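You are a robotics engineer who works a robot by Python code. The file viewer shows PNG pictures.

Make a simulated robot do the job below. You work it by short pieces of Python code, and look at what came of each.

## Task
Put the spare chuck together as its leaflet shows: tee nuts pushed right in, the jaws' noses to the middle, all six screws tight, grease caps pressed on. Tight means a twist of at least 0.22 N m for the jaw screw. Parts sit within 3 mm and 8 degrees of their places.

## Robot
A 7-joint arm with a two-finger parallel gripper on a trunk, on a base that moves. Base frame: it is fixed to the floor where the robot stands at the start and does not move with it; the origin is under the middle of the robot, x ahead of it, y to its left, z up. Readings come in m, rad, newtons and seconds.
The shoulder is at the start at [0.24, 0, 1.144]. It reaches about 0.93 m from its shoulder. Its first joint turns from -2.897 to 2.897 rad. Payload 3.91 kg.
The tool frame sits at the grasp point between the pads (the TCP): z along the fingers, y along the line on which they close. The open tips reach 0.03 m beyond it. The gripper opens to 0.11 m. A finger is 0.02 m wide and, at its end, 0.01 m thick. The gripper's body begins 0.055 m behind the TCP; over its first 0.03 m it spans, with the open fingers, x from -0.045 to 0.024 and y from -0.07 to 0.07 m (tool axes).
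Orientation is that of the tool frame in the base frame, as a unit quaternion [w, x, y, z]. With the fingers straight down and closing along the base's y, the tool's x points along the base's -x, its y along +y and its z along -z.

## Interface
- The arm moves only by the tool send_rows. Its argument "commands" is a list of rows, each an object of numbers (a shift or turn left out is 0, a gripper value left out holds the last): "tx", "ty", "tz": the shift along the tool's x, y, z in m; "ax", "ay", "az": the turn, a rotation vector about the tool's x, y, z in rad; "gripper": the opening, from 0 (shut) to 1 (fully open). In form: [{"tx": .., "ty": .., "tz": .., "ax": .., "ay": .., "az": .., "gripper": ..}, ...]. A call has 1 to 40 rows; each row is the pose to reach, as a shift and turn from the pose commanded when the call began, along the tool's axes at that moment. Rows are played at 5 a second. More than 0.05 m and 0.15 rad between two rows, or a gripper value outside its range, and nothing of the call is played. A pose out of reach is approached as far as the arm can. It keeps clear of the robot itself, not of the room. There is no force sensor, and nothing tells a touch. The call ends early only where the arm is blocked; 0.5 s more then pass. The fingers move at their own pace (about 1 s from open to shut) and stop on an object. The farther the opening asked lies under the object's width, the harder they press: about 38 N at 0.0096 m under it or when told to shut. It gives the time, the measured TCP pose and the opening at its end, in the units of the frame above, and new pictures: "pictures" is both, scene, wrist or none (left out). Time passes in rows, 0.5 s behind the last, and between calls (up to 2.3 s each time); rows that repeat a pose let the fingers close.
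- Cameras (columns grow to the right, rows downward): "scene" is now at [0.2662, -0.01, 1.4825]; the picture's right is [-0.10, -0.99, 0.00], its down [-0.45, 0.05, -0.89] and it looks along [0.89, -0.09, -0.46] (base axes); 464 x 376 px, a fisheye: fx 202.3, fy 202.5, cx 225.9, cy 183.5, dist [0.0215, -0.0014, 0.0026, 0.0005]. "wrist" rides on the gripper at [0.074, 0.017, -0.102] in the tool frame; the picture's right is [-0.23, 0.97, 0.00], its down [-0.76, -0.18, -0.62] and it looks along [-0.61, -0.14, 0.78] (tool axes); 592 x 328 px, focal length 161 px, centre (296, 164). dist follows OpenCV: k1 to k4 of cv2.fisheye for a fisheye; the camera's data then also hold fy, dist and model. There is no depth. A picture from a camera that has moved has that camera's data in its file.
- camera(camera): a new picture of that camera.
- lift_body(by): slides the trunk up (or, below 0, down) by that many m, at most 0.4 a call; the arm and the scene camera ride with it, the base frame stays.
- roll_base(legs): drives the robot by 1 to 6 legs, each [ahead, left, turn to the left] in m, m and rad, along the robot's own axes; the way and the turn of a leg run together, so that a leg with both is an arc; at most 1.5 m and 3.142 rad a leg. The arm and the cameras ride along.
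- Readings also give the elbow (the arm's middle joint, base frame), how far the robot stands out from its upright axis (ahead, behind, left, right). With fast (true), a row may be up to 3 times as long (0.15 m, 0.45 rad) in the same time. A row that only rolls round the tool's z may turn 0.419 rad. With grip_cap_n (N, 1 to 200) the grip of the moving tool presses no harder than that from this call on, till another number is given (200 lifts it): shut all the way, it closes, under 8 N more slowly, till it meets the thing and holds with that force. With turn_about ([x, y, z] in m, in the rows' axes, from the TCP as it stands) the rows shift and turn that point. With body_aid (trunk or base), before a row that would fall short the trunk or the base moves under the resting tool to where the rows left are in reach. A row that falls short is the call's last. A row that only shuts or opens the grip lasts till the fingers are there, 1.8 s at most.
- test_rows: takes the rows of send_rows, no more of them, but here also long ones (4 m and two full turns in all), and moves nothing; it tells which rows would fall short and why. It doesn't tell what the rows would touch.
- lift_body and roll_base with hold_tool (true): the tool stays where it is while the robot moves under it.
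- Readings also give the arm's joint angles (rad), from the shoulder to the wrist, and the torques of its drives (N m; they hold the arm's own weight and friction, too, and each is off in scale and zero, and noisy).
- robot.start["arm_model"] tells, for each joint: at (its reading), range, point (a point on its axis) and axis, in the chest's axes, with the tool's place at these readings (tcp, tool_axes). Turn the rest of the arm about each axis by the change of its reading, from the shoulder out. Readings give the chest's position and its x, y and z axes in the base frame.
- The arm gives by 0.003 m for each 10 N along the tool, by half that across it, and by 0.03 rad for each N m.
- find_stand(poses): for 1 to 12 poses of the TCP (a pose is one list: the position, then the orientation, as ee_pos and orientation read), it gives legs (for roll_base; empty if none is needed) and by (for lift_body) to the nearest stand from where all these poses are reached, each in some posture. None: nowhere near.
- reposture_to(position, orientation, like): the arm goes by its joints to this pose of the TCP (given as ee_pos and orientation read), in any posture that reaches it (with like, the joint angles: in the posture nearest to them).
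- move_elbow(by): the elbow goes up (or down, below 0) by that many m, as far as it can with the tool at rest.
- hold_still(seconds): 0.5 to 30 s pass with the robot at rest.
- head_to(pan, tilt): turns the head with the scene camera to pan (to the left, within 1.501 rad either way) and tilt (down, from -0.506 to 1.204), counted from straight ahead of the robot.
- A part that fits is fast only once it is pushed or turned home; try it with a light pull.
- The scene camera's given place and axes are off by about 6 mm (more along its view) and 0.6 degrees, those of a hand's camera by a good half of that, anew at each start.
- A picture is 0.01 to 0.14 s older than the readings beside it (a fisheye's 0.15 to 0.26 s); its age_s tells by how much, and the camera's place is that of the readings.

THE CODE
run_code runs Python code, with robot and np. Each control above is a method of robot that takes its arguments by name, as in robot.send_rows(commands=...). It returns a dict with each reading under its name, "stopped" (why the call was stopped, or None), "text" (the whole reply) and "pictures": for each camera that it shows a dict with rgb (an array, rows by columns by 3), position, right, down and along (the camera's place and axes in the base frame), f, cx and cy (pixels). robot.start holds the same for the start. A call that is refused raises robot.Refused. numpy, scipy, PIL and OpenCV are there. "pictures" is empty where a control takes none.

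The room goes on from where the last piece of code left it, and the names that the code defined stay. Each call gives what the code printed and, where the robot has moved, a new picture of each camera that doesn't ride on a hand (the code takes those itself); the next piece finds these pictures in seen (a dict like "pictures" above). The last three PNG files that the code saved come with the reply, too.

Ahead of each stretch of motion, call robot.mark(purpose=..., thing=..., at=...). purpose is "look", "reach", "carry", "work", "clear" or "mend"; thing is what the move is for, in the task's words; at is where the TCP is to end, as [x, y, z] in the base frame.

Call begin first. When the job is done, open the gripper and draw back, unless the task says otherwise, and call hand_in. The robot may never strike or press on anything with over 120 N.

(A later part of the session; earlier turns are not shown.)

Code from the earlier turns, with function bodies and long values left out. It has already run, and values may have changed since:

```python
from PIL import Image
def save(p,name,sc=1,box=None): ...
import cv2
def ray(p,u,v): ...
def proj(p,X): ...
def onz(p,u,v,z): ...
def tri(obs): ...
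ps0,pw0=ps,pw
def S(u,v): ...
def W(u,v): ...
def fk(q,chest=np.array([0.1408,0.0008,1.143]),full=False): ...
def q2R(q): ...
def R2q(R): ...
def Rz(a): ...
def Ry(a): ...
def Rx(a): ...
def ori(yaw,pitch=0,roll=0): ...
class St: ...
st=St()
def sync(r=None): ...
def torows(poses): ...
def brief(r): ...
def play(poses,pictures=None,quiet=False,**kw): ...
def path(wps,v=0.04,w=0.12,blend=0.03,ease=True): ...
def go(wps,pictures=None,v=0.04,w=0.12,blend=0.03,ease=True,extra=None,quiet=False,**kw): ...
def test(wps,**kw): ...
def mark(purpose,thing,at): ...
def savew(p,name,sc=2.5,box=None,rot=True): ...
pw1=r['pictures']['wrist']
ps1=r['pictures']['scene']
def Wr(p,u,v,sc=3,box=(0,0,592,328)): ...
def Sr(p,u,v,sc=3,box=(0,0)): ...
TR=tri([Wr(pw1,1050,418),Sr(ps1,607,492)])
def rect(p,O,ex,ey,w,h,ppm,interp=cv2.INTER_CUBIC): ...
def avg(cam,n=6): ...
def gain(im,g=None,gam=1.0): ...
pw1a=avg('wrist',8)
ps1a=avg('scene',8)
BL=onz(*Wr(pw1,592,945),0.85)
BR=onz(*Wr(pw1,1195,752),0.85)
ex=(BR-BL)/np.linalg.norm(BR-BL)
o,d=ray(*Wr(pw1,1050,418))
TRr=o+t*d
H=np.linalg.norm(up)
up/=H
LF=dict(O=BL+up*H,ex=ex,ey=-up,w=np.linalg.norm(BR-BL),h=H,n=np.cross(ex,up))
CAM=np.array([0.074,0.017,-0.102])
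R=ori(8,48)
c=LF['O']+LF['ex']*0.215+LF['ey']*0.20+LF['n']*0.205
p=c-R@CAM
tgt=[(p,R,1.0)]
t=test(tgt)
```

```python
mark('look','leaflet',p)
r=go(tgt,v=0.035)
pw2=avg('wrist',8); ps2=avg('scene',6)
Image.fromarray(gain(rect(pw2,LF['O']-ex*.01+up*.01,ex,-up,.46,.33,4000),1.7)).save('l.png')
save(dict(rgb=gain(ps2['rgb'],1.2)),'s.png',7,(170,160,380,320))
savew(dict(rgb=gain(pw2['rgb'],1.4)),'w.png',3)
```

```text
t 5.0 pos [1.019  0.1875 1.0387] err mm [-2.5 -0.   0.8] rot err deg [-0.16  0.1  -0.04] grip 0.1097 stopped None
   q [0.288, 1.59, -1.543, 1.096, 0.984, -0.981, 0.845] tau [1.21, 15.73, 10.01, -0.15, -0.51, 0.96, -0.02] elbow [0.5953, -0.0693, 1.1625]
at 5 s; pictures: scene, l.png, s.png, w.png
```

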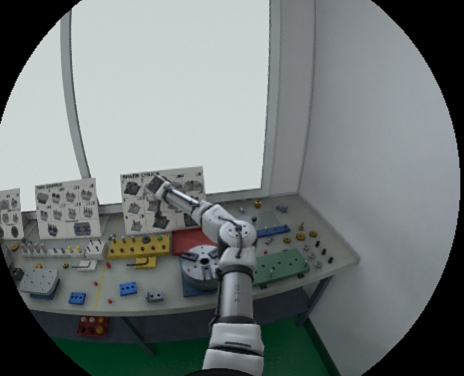

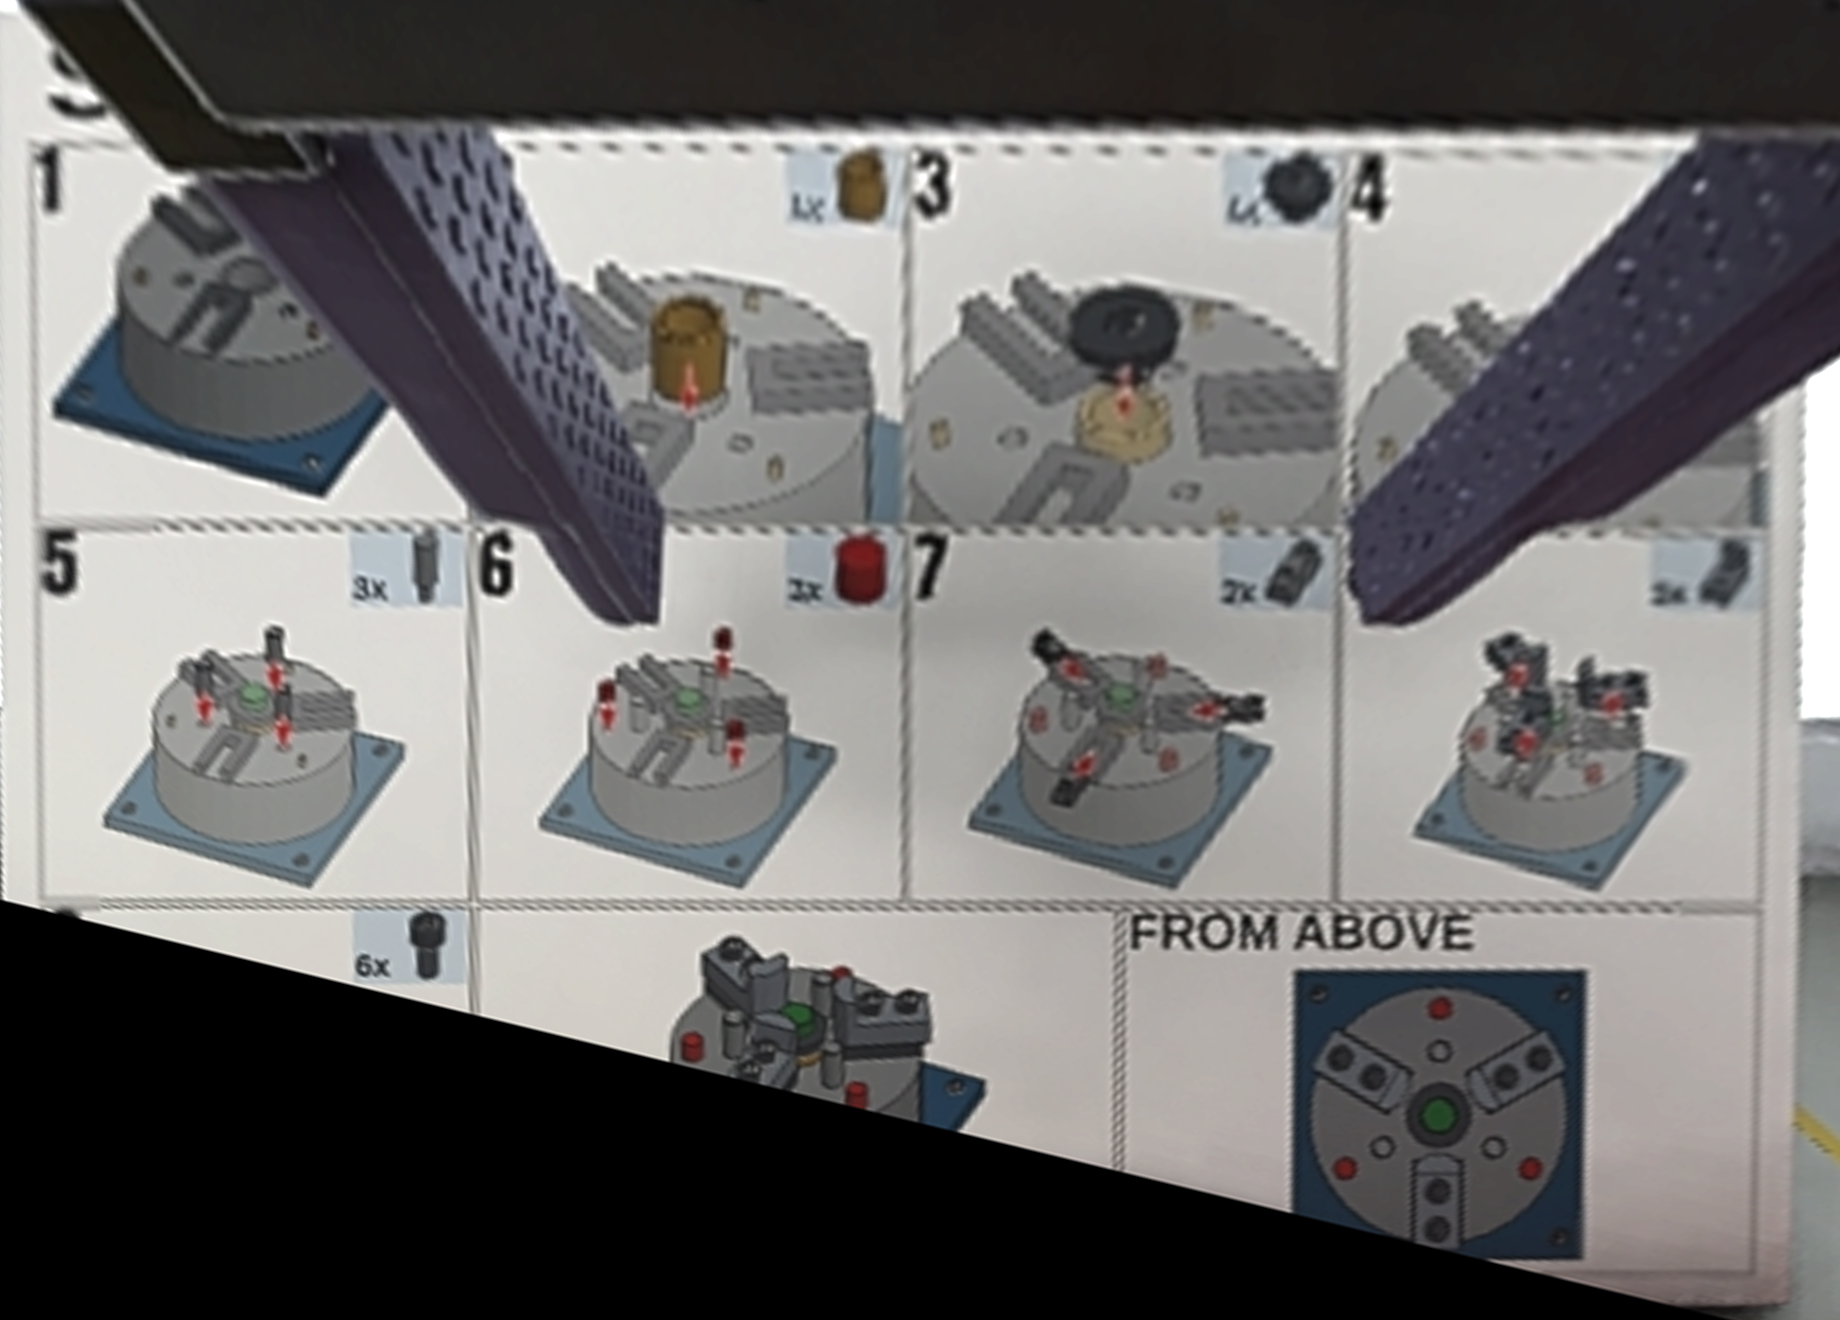

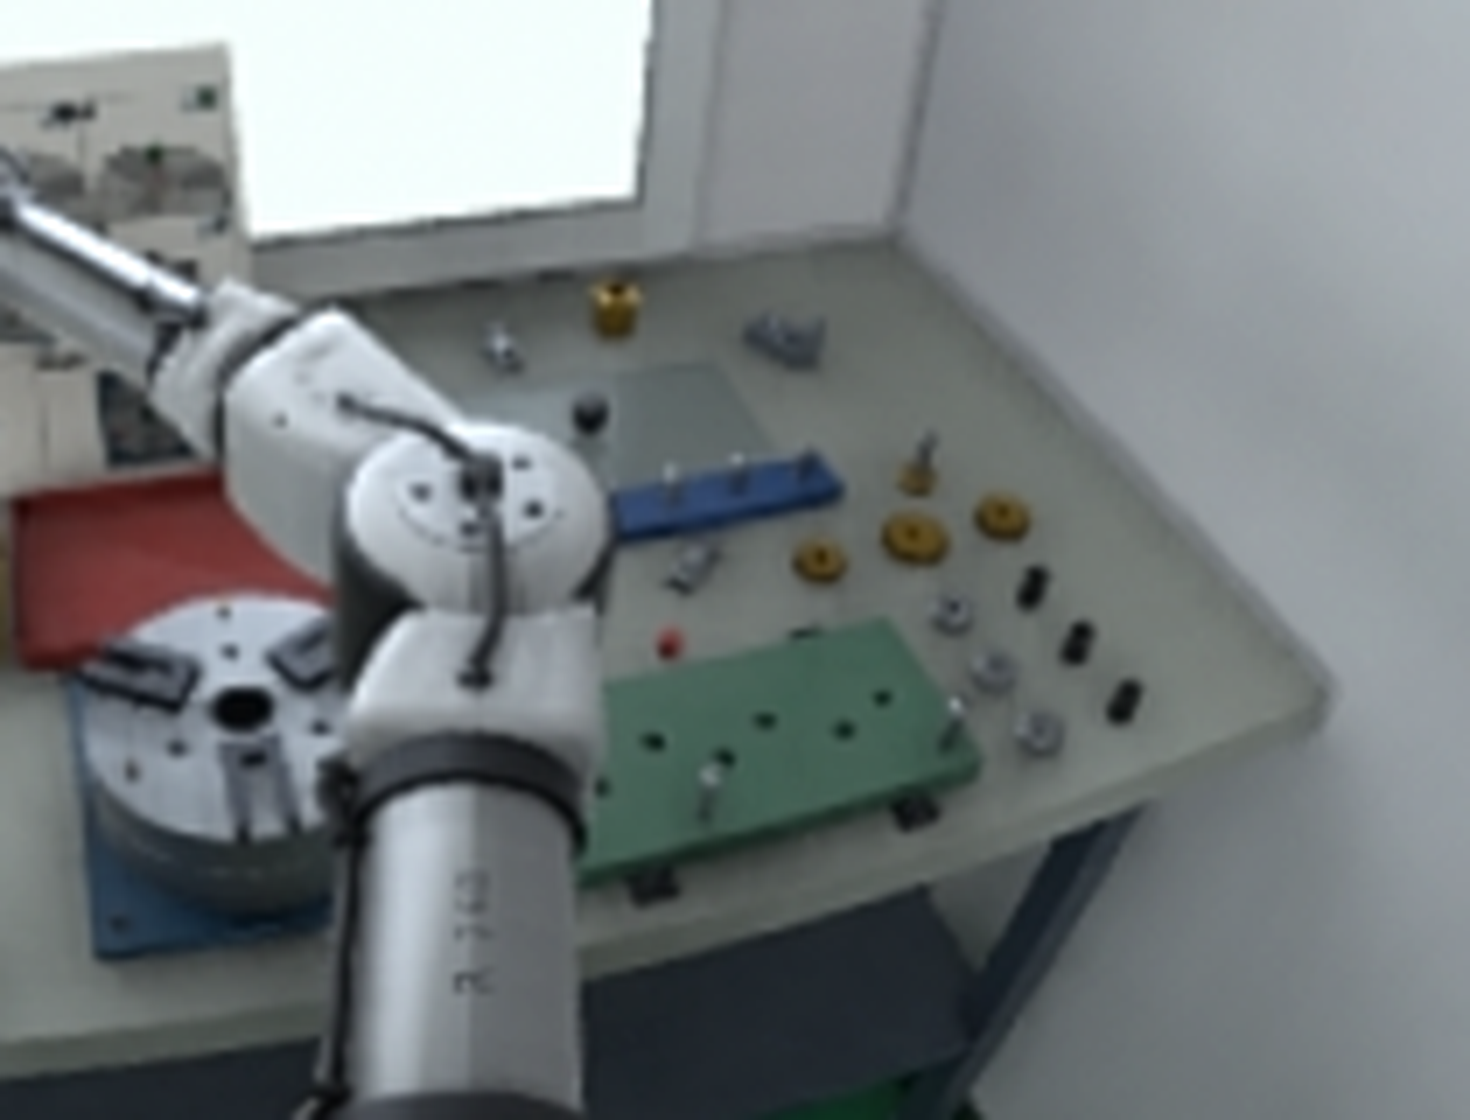

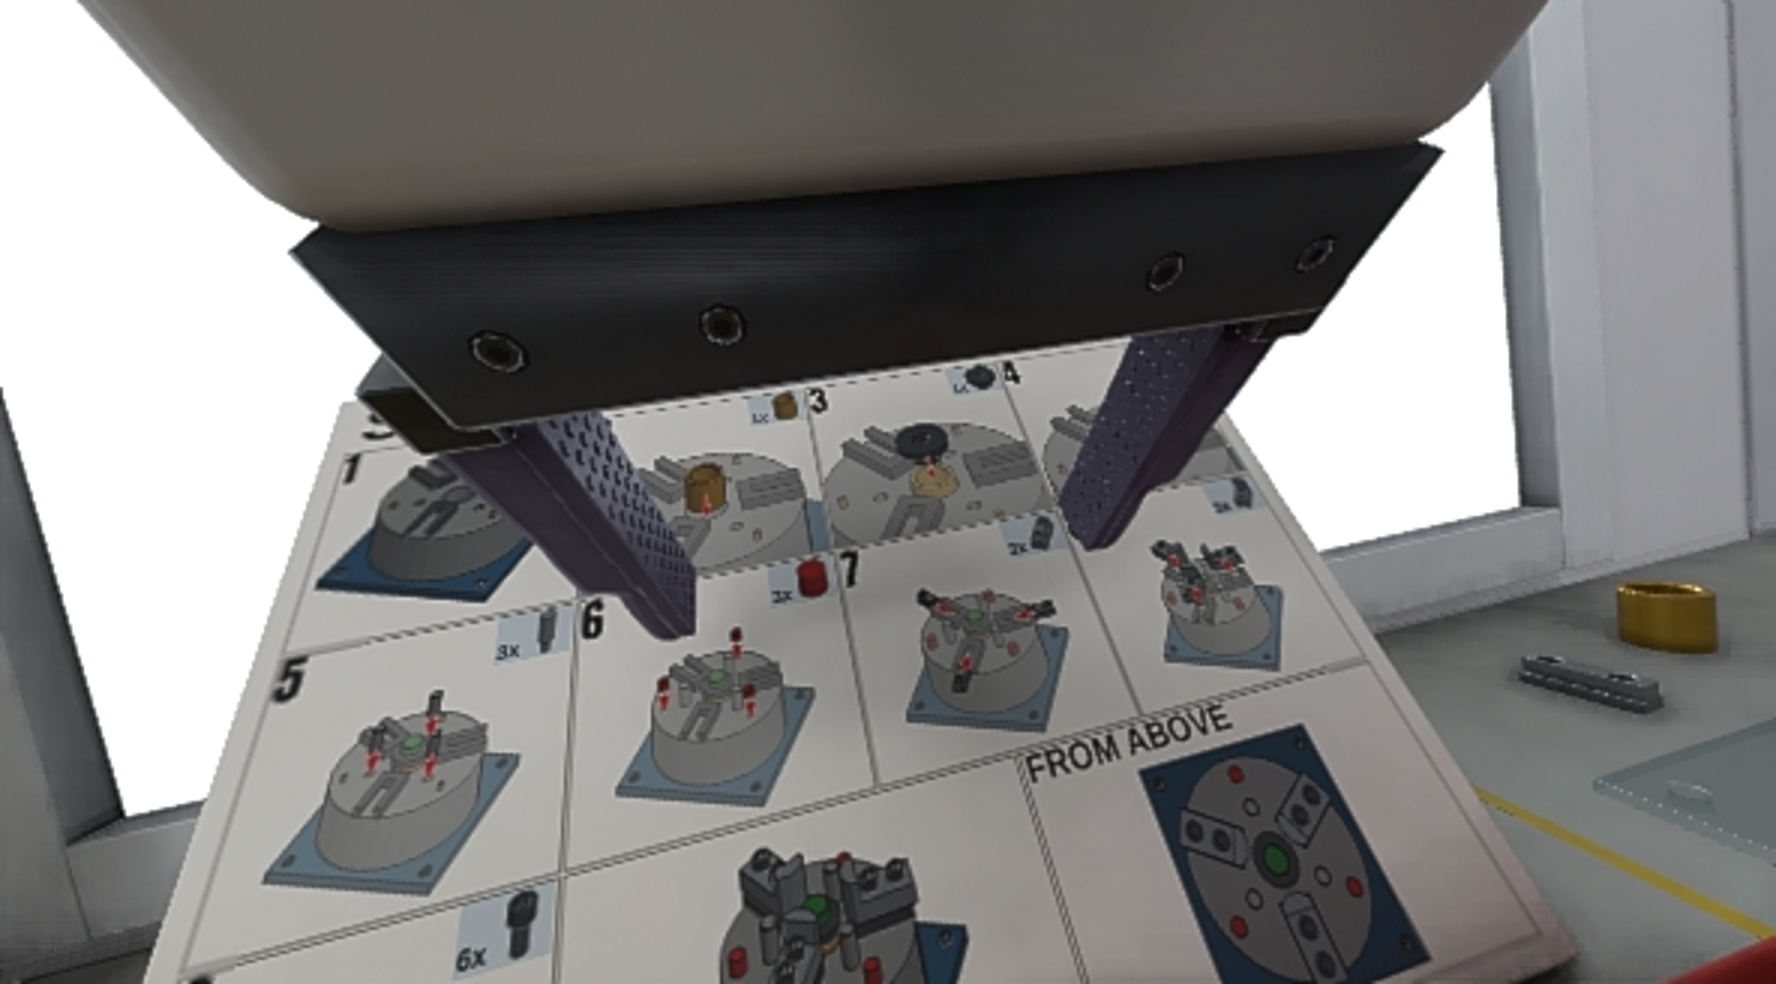

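```python
Image.fromarray(gain(rect(pw2,LF['O']+ex*.14-up*.21,ex,-up,.27,.10,7000),2.0)).save('l.png')
mark('look','third jaw',st.p)
r=robot.head_to(pan=0.85,tilt=0.65)
ps3=avg('scene',8)
save(dict(rgb=gain(ps3['rgb'],1.2)),'s.png',3.5)
```

```text
at 7 s; pictures: scene, l.png, s.png
```

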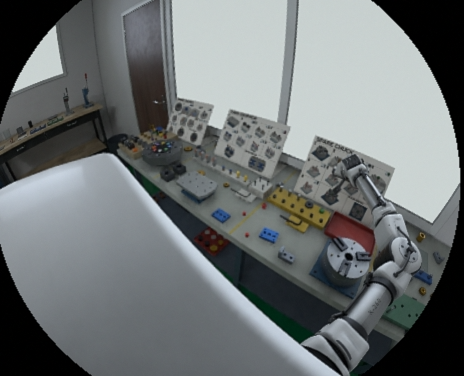

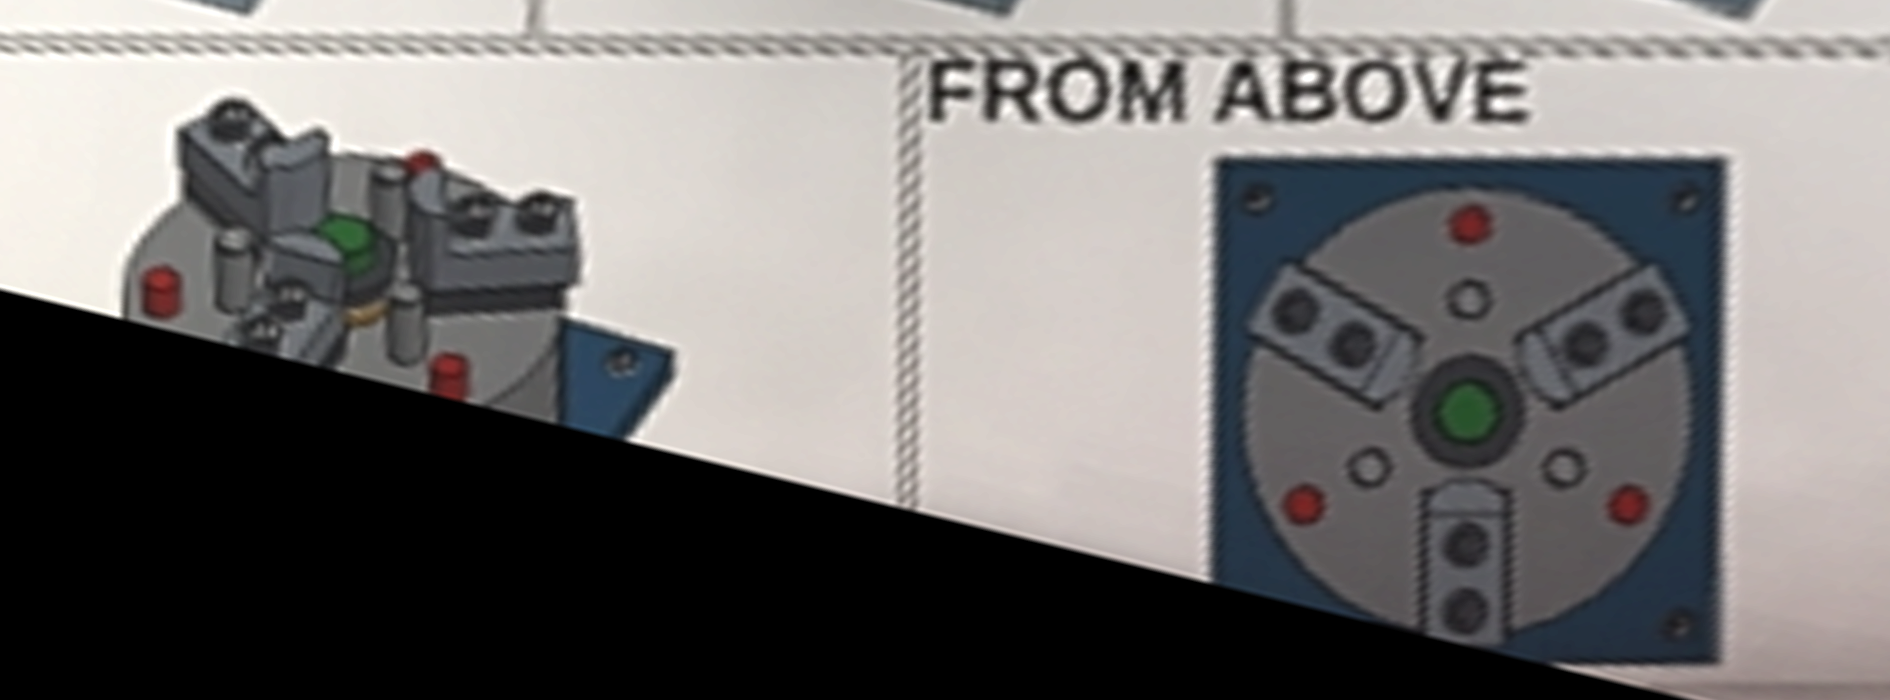

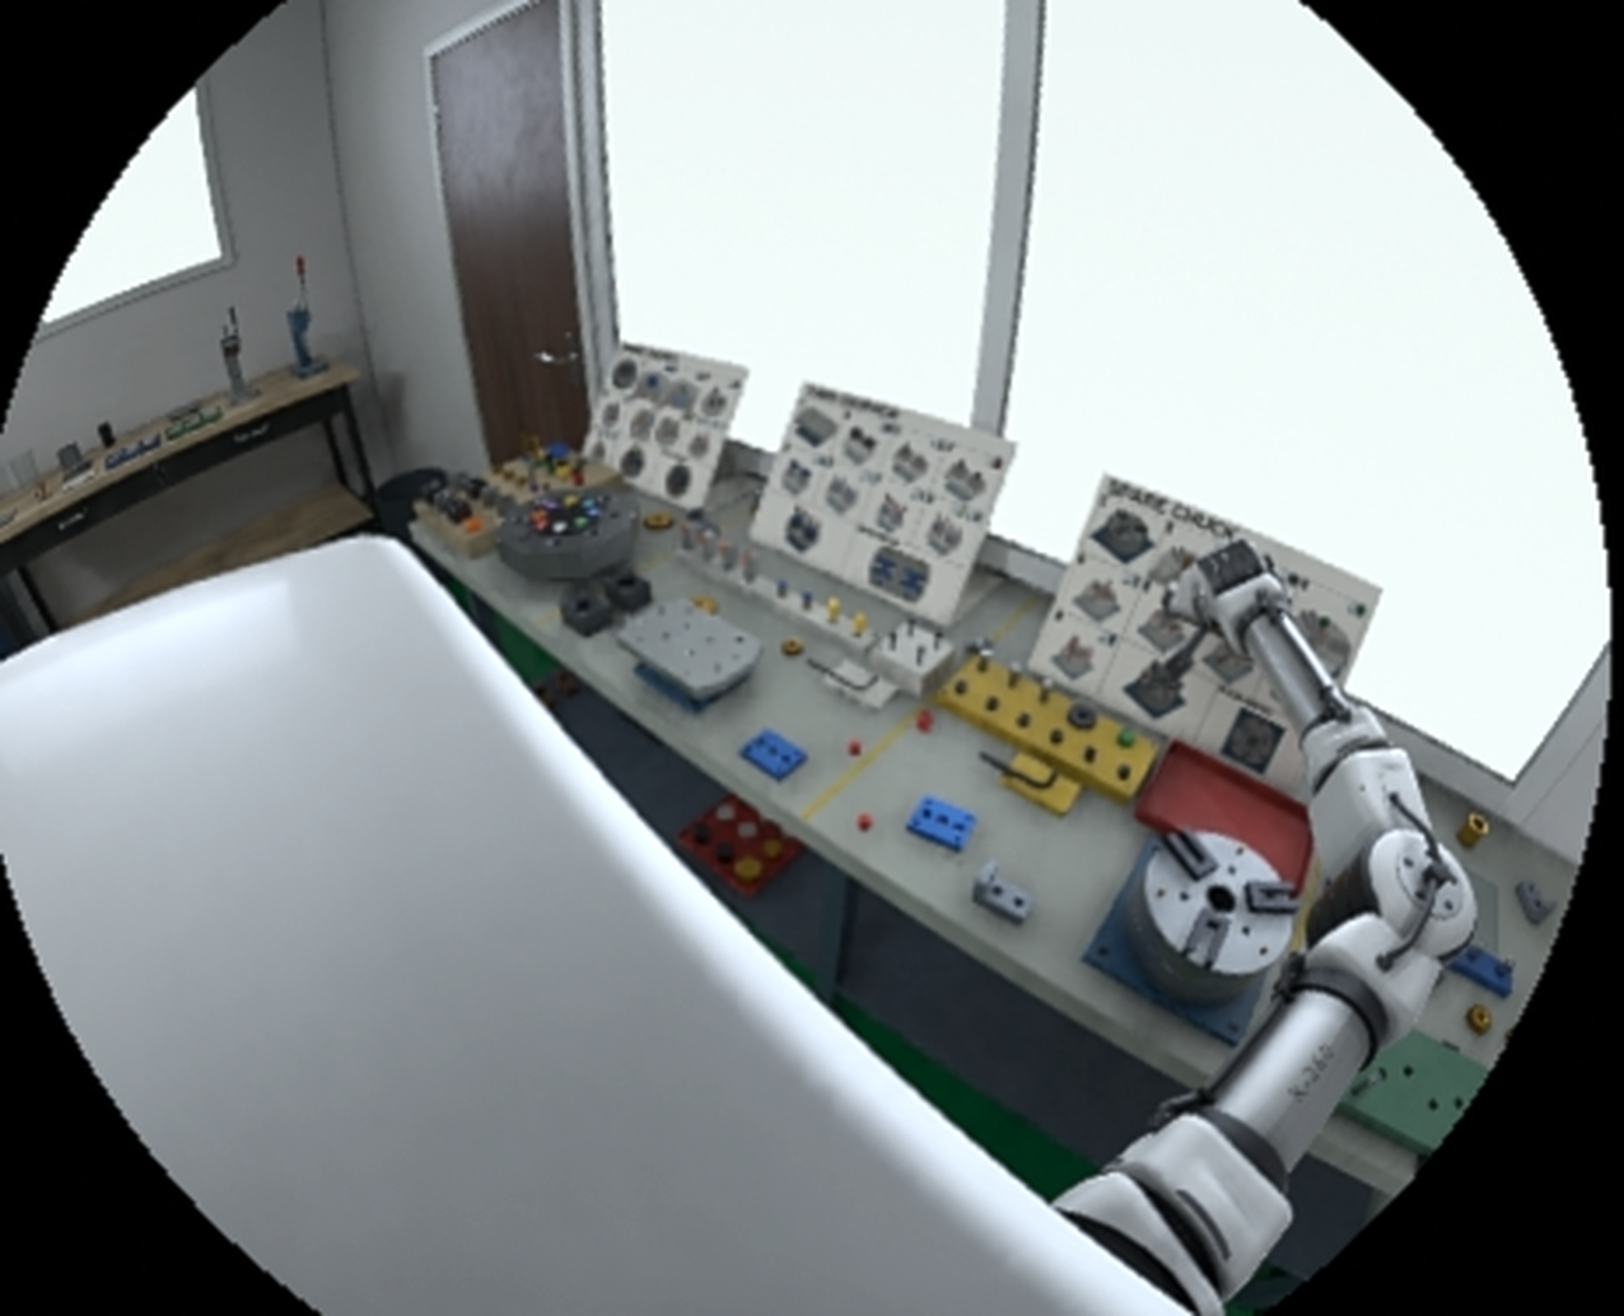

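```python
save(dict(rgb=gain(ps3['rgb'],1.4)),'s.png',12,(170,130,290,215))
savew(dict(rgb=gain(pw0['rgb'],1.3)),'w.png',8,(420,110,592,240))
print(onz(*Sr(ps3,700,522,3.5),0.86))
```

```text
[0.8871 1.0777 0.86  ]
at 7 s; pictures: s.png, w.png
```

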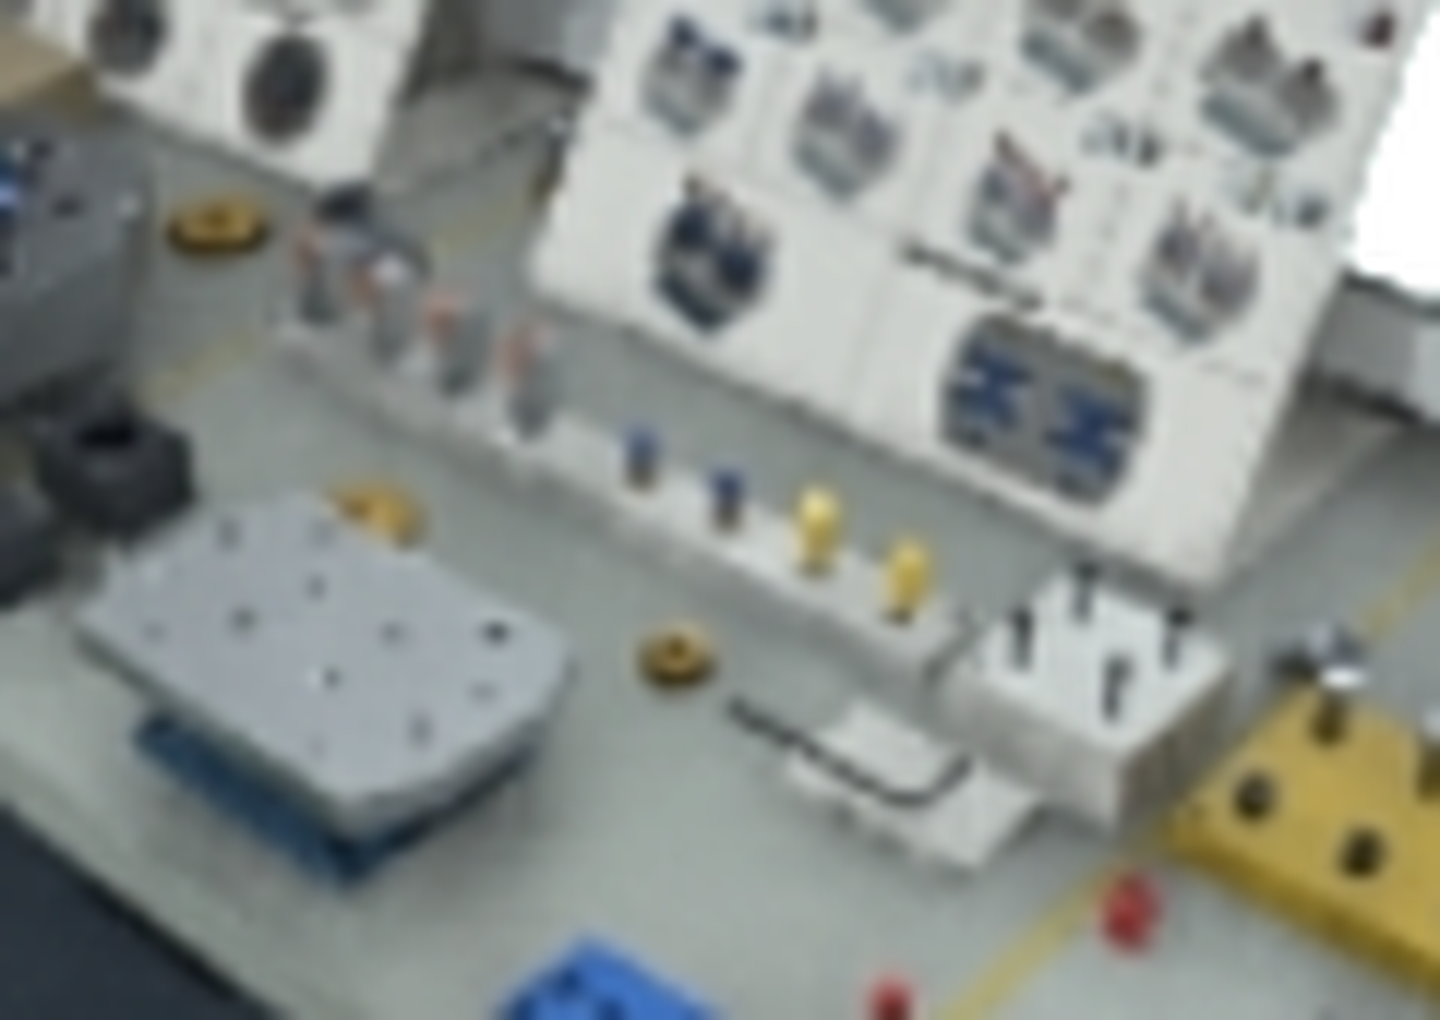

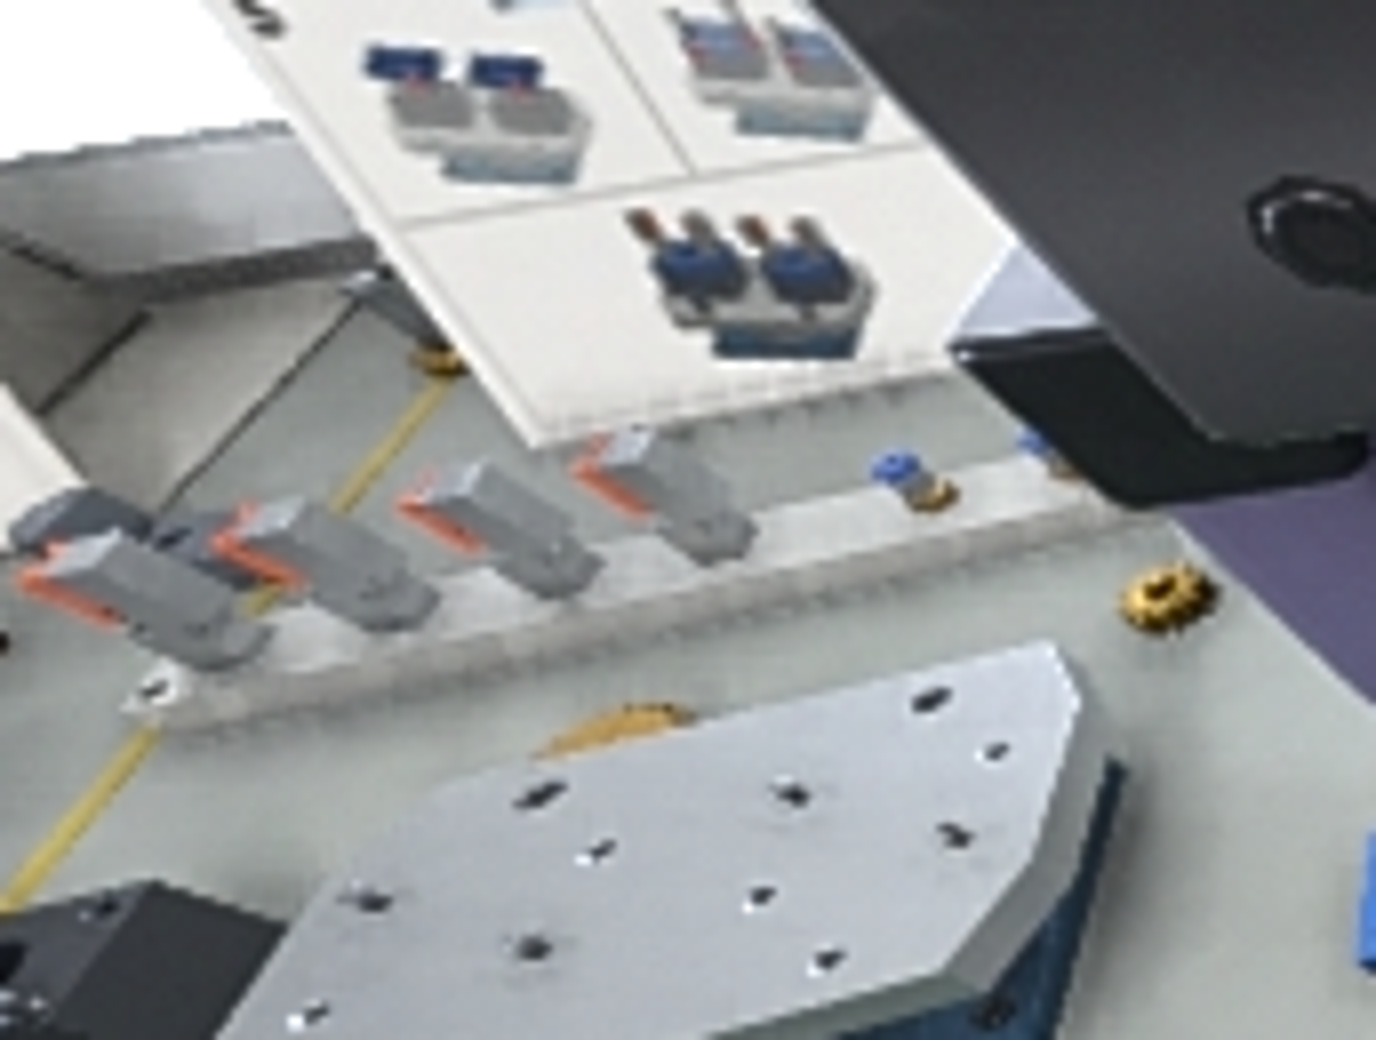

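```python
PICS={}
def shot(name,n=4):
    p=avg('wrist',n); p['tcp']=np.array(st.r['ee_pos']); p['R']=q2R(st.r['orientation']); p['q']=np.array(st.r['joint angles']); p['base']=np.array(st.r['robot x, y, heading']); p['gw']=st.r['grip_width']
    PICS[name]=p; return p
def show(p,name='w.png',sc=3,box=None,g=None): savew(dict(rgb=gain(p['rgb'],g)),name,sc,box)
mark('reach','bush',(0.75,0.02,1.04))
r=go([((0.88,0.12,1.08),ori(4,22),1.0),((0.75,0.02,1.04),ori(0,0),1.0)],blend=0.06)
p=shot('c0'); show(p)
print({k:v for k,v in p.items() if k!='rgb'})
```

```text
t 9.0 pos [0.7485 0.0206 1.039 ] err mm [-1.5  0.6 -1. ] rot err deg [-0.11  0.    0.23] grip 0.1097 stopped None
   q [0.834, 1.651, -1.401, 1.745, 1.677, -1.723, 0.923] tau [1.07, 11.62, 11.29, -0.84, 0.13, 0.01, -0.02] elbow [0.5067, -0.2416, 1.1846]
{'position': array([0.6736, 0.0377, 1.1408]), 'right': array([0.2239, 0.9746, 0.0003]), 'down': array([ 0.7606, -0.1749,  0.6252]), 'along': array([ 0.6094, -0.1398, -0.7804]), 'f': 160.6, 'cx': 296.0, 'cy': 164.0, 'age_s': 0.051, 'tcp': array([0.7485, 0.0206, 1.039 ]), 'R': array([[-1.   , -0.004,  0.   ],
       [-0.004,  1.   , -0.002],
       [ 0.   , -0.002, -1.   ]]), 'q': array([ 0.834,  1.651, -1.401,  1.745,  1.677, -1.723,  0.923]), 'base': array([-0.0008,  0.0004, -0.001 ]), 'gw': 0.1097}
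at 9 s; pictures: scene, w.png
```

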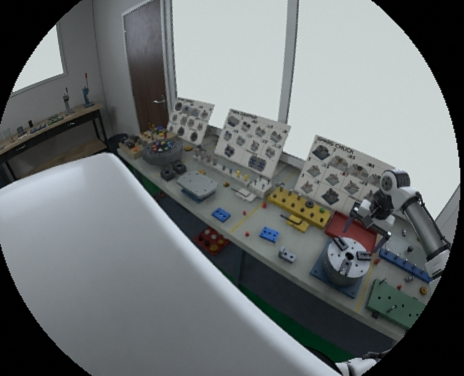

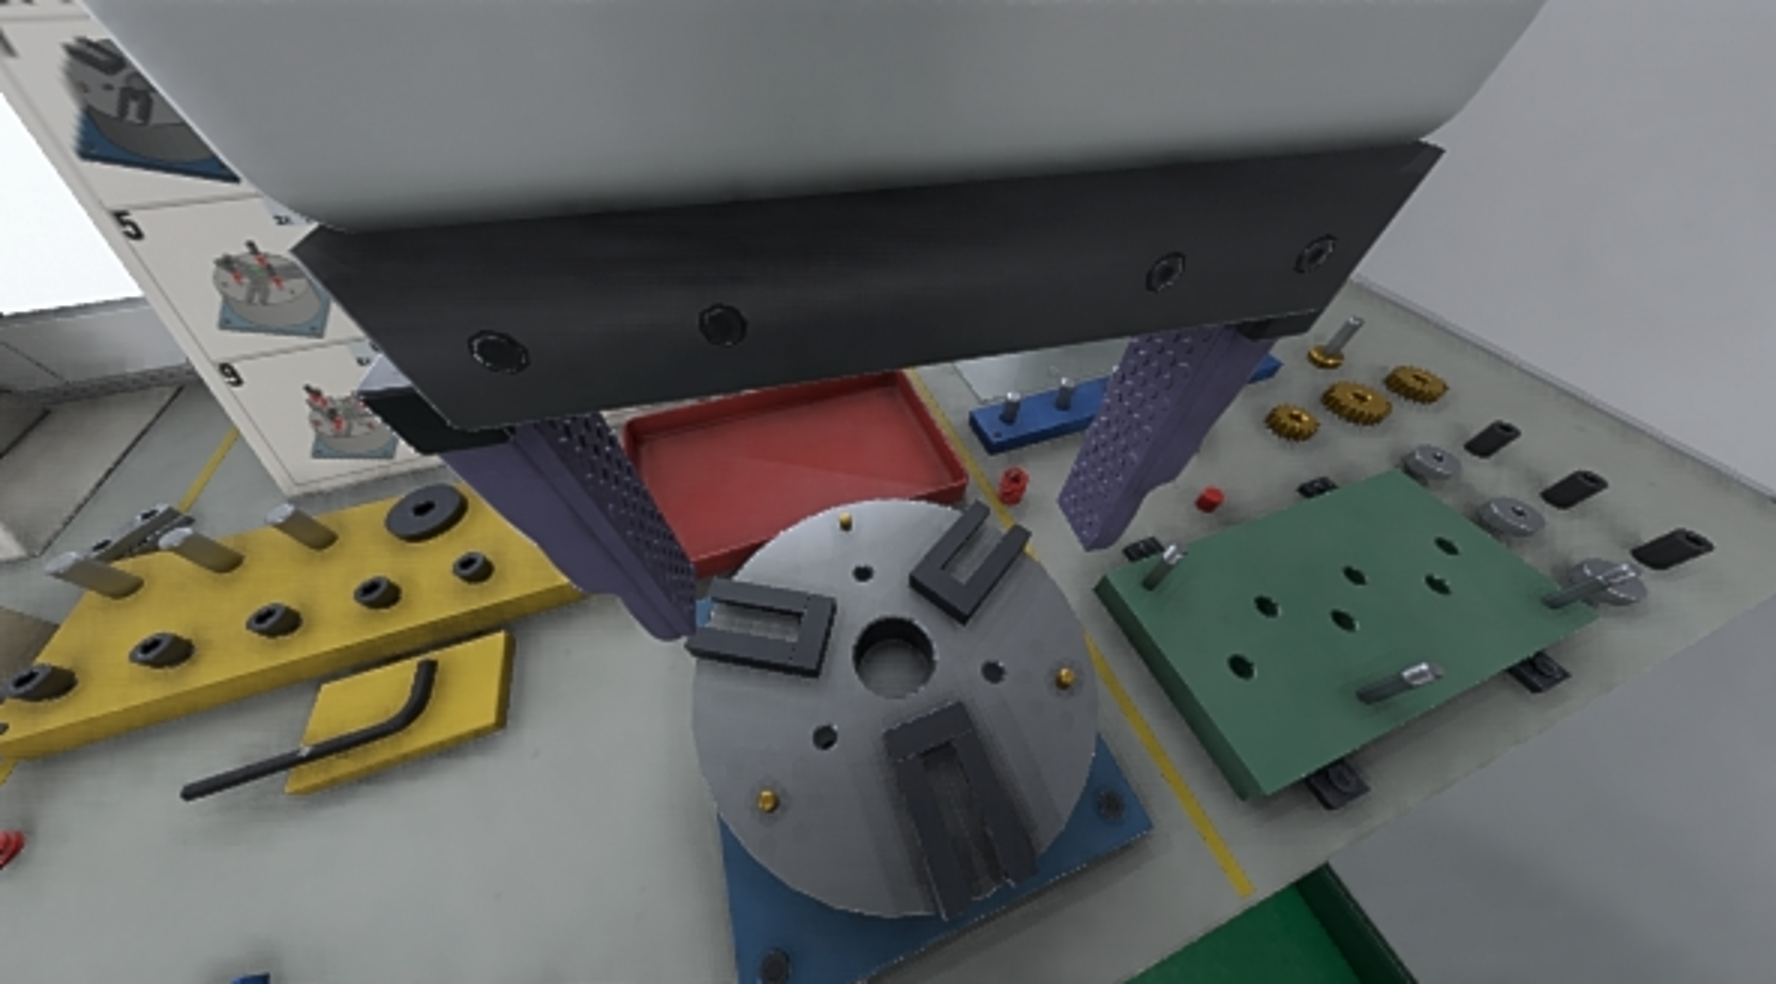

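```python
c0=PICS['c0']
print('bore',tri([Wr(c0,894,657),Sr(ps1,613,777)]))
print('bore',tri([Wr(c0,894,657),Sr(ps3,1220,898,3.5)]))
print('plate screw',tri([Wr(c0,774,966),W(660,436)]), tri([Wr(c0,774,966),Sr(ps1,560,872)]))
print('key tip',tri([Wr(c0,185,793),W(861,470)]))
print('key block corner',tri([Wr(c0,288,791),W(833,463)]))
print('leaflet BL',tri([Wr(c0,292,493),Wr(pw1,592,945)]))
print('ring',tri([Wr(c0,427,503),Wr(pw1,772,968)]))
print('tray BR',tri([Wr(c0,905,372),Wr(pw1,1270,737)]))
print('tray FR',tri([Wr(c0,965,478),Wr(pw1,1608,945)]))
print('blue pin',tri([Wr(c0,1012,398),Wr(pw1,1530,775)]))
print('bush',tri([Wr(pw2,1665,590),Wr(pw1,1349,588),Sr(ps2,617,290,7,(170,160))]))
print('teenut',tri([Wr(pw2,1590,680),Wr(pw1,1288,638),Sr(ps2,503,345,7,(170,160))]))
print('jaw',tri([Wr(pw1,1525,600),Sr(ps2,787,340,7,(170,160))]))
for a in [(1330,845),(1776,592)]: print('edge',onz(*Wr(c0,*a),0.85))
print('wall',onz(*Wr(c0,1360,283),0.85),onz(*Wr(c0,1776,500),0.85))
print('window',onz(*Wr(pw1,1465,545),0.85),onz(*Wr(pw1,1150,620),0.85))
def ortho(p,cx,cy,z,hw=0.1,ppm=6000,name=None,grid=0.01,g=None,marks=(),hh=None):
    "top view: up is +x, left is +y"
    hh=hh or hw
    im=gain(rect(p,(cx+hh,cy+hw,z),(0,-1,0),(-1,0,0),2*hw,2*hh,ppm),g).copy()
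    f=lambda x,y:((cy+hw-y)*ppm,(cx+hh-x)*ppm)
    if grid:
        for x in np.arange(np.ceil((cx-hh)/grid),(cx+hh)/grid)*grid:
            v=int(f(x,cy)[1]); cv2.line(im,(0,v),(12,v),(255,0,0),1); cv2.putText(im,'%.3f'%x,(14,v+4),0,.42,(255,0,0),1)
            for y in np.arange(np.ceil((cy-hw)/grid),(cy+hw)/grid)*grid:
                u=int(f(x,y)[0]); cv2.circle(im,(u,v),1,(0,255,255),-1)
        for y in np.arange(np.ceil((cy-hw)/grid),(cy+hw)/grid)*grid:
            u=int(f(cx,y)[0]); cv2.line(im,(u,0),(u,12),(255,0,0),1); cv2.putText(im,'%.3f'%y,(u-20,26),0,.42,(255,0,0),1)
    for m in marks:
        u,v=f(m[0],m[1]); cv2.circle(im,(int(u*16),int(v*16)),int(m[2]*ppm*16),(0,255,0),1,cv2.LINE_AA,4)
    if name: Image.fromarray(im).save(name)
    return im
ortho(c0,0.765,0.015,0.93,0.11,6000,'o.png',g=1.8);
```

```text
bore (array([0.7375, 0.0182, 0.9572]), [0.002195043031018936, 0.0021950430310189225])
bore (array([0.7442, 0.023 , 0.9347]), [0.004835317604685309, 0.004835317604685343])
plate screw (array([0.6559, 0.0883, 0.8671]), [0.0005368377452482713, 0.0005368377452481608]) (array([0.6574, 0.0839, 0.8875]), [0.0010236195246011925, 0.001023619524601249])
key tip (array([0.7743, 0.3463, 0.8779]), [0.0022968994442983514, 0.00229689944429819])
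key block corner (array([0.7676, 0.3112, 0.8649]), [0.004150704040250984, 0.004150704040250837])
leaflet BL (array([0.9707, 0.4026, 0.8697]), [0.0055995312471600455, 0.0055995312471599674])
ring (array([0.9204, 0.2862, 0.8898]), [0.004632840930906476, 0.004632840930906545])
tray BR (array([ 1.0327, -0.0626,  0.8565]), [0.0010264252367354085, 0.001026425236735876])
tray FR (array([ 0.873 , -0.0651,  0.8774]), [0.003925788818045339, 0.003925788818045221])
blue pin (array([ 0.9328, -0.1215,  0.8934]), [0.0013835330173485312, 0.0013835330173488213])
bush (array([ 1.1862, -0.2856,  0.8891]), [0.005461391039163383, 0.00554965863023547, 0.011002474665946864])
teenut (array([ 1.1553, -0.188 ,  0.8638]), [0.006985695101217137, 0.004953771312941286, 0.011902240026688236])
jaw (array([ 1.1373, -0.4154,  0.8691]), [0.005178085352257697, 0.005178085352257667])
edge [ 0.637  -0.1752  0.85  ]
edge [ 0.685  -0.5684  0.85  ]
wall [ 1.0812 -0.6292  0.85  ] [ 0.74   -0.6719  0.85  ]
window [ 1.309  -0.5852  0.85  ] [ 1.2594 -0.1093  0.85  ]
at 9 s; pictures: o.png
```

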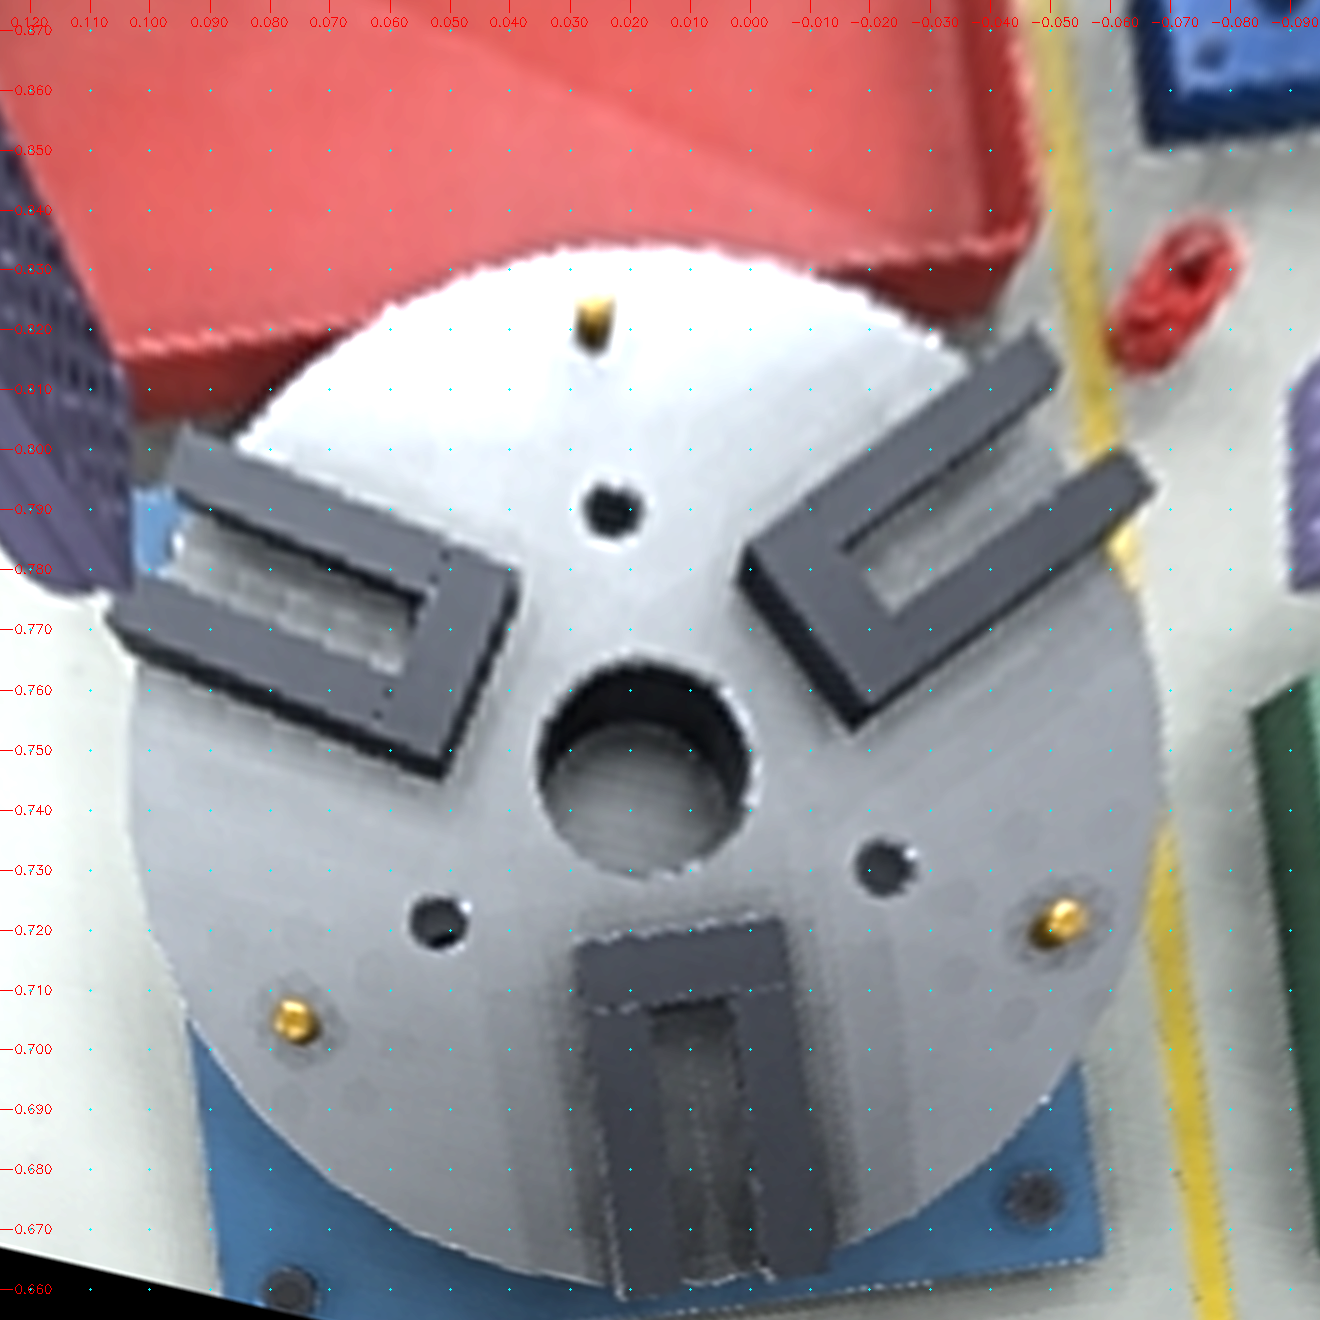

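```python
for z in (0,0.05,0.1,0.2): print(z,onz(*W(535,30),z),onz(*W(675,0),z),onz(*W(410,5),z))
print('leg',onz(*W(828,210),0),onz(*W(520,330),0))
savew(dict(rgb=gain(pw0['rgb'],1.6)),'w.png',8,(120,0,320,70))
mark('look','floor on the way to the bush',st.p)
r=robot.head_to(pan=-0.45,tilt=0.85)
ps4=avg('scene',4)
save(dict(rgb=gain(ps4['rgb'],1.4)),'s.png',3)
```

```text
0 [ 0.1141 -0.1608  0.    ] [0.1411 0.1682 0.    ] [ 0.014  -0.4108  0.    ]
0.05 [ 0.1226 -0.1436  0.05  ] [0.1485 0.1725 0.05  ] [ 0.0264 -0.3837  0.05  ]
0.1 [ 0.131  -0.1263  0.1   ] [0.1559 0.1767 0.1   ] [ 0.0388 -0.3566  0.1   ]
0.2 [ 0.1479 -0.0918  0.2   ] [0.1707 0.1852 0.2   ] [ 0.0637 -0.3024  0.2   ]
leg [0.6464 0.4582 0.    ] [ 0.7861 -0.6207  0.    ]
at 11 s; pictures: scene, w.png, s.png
```

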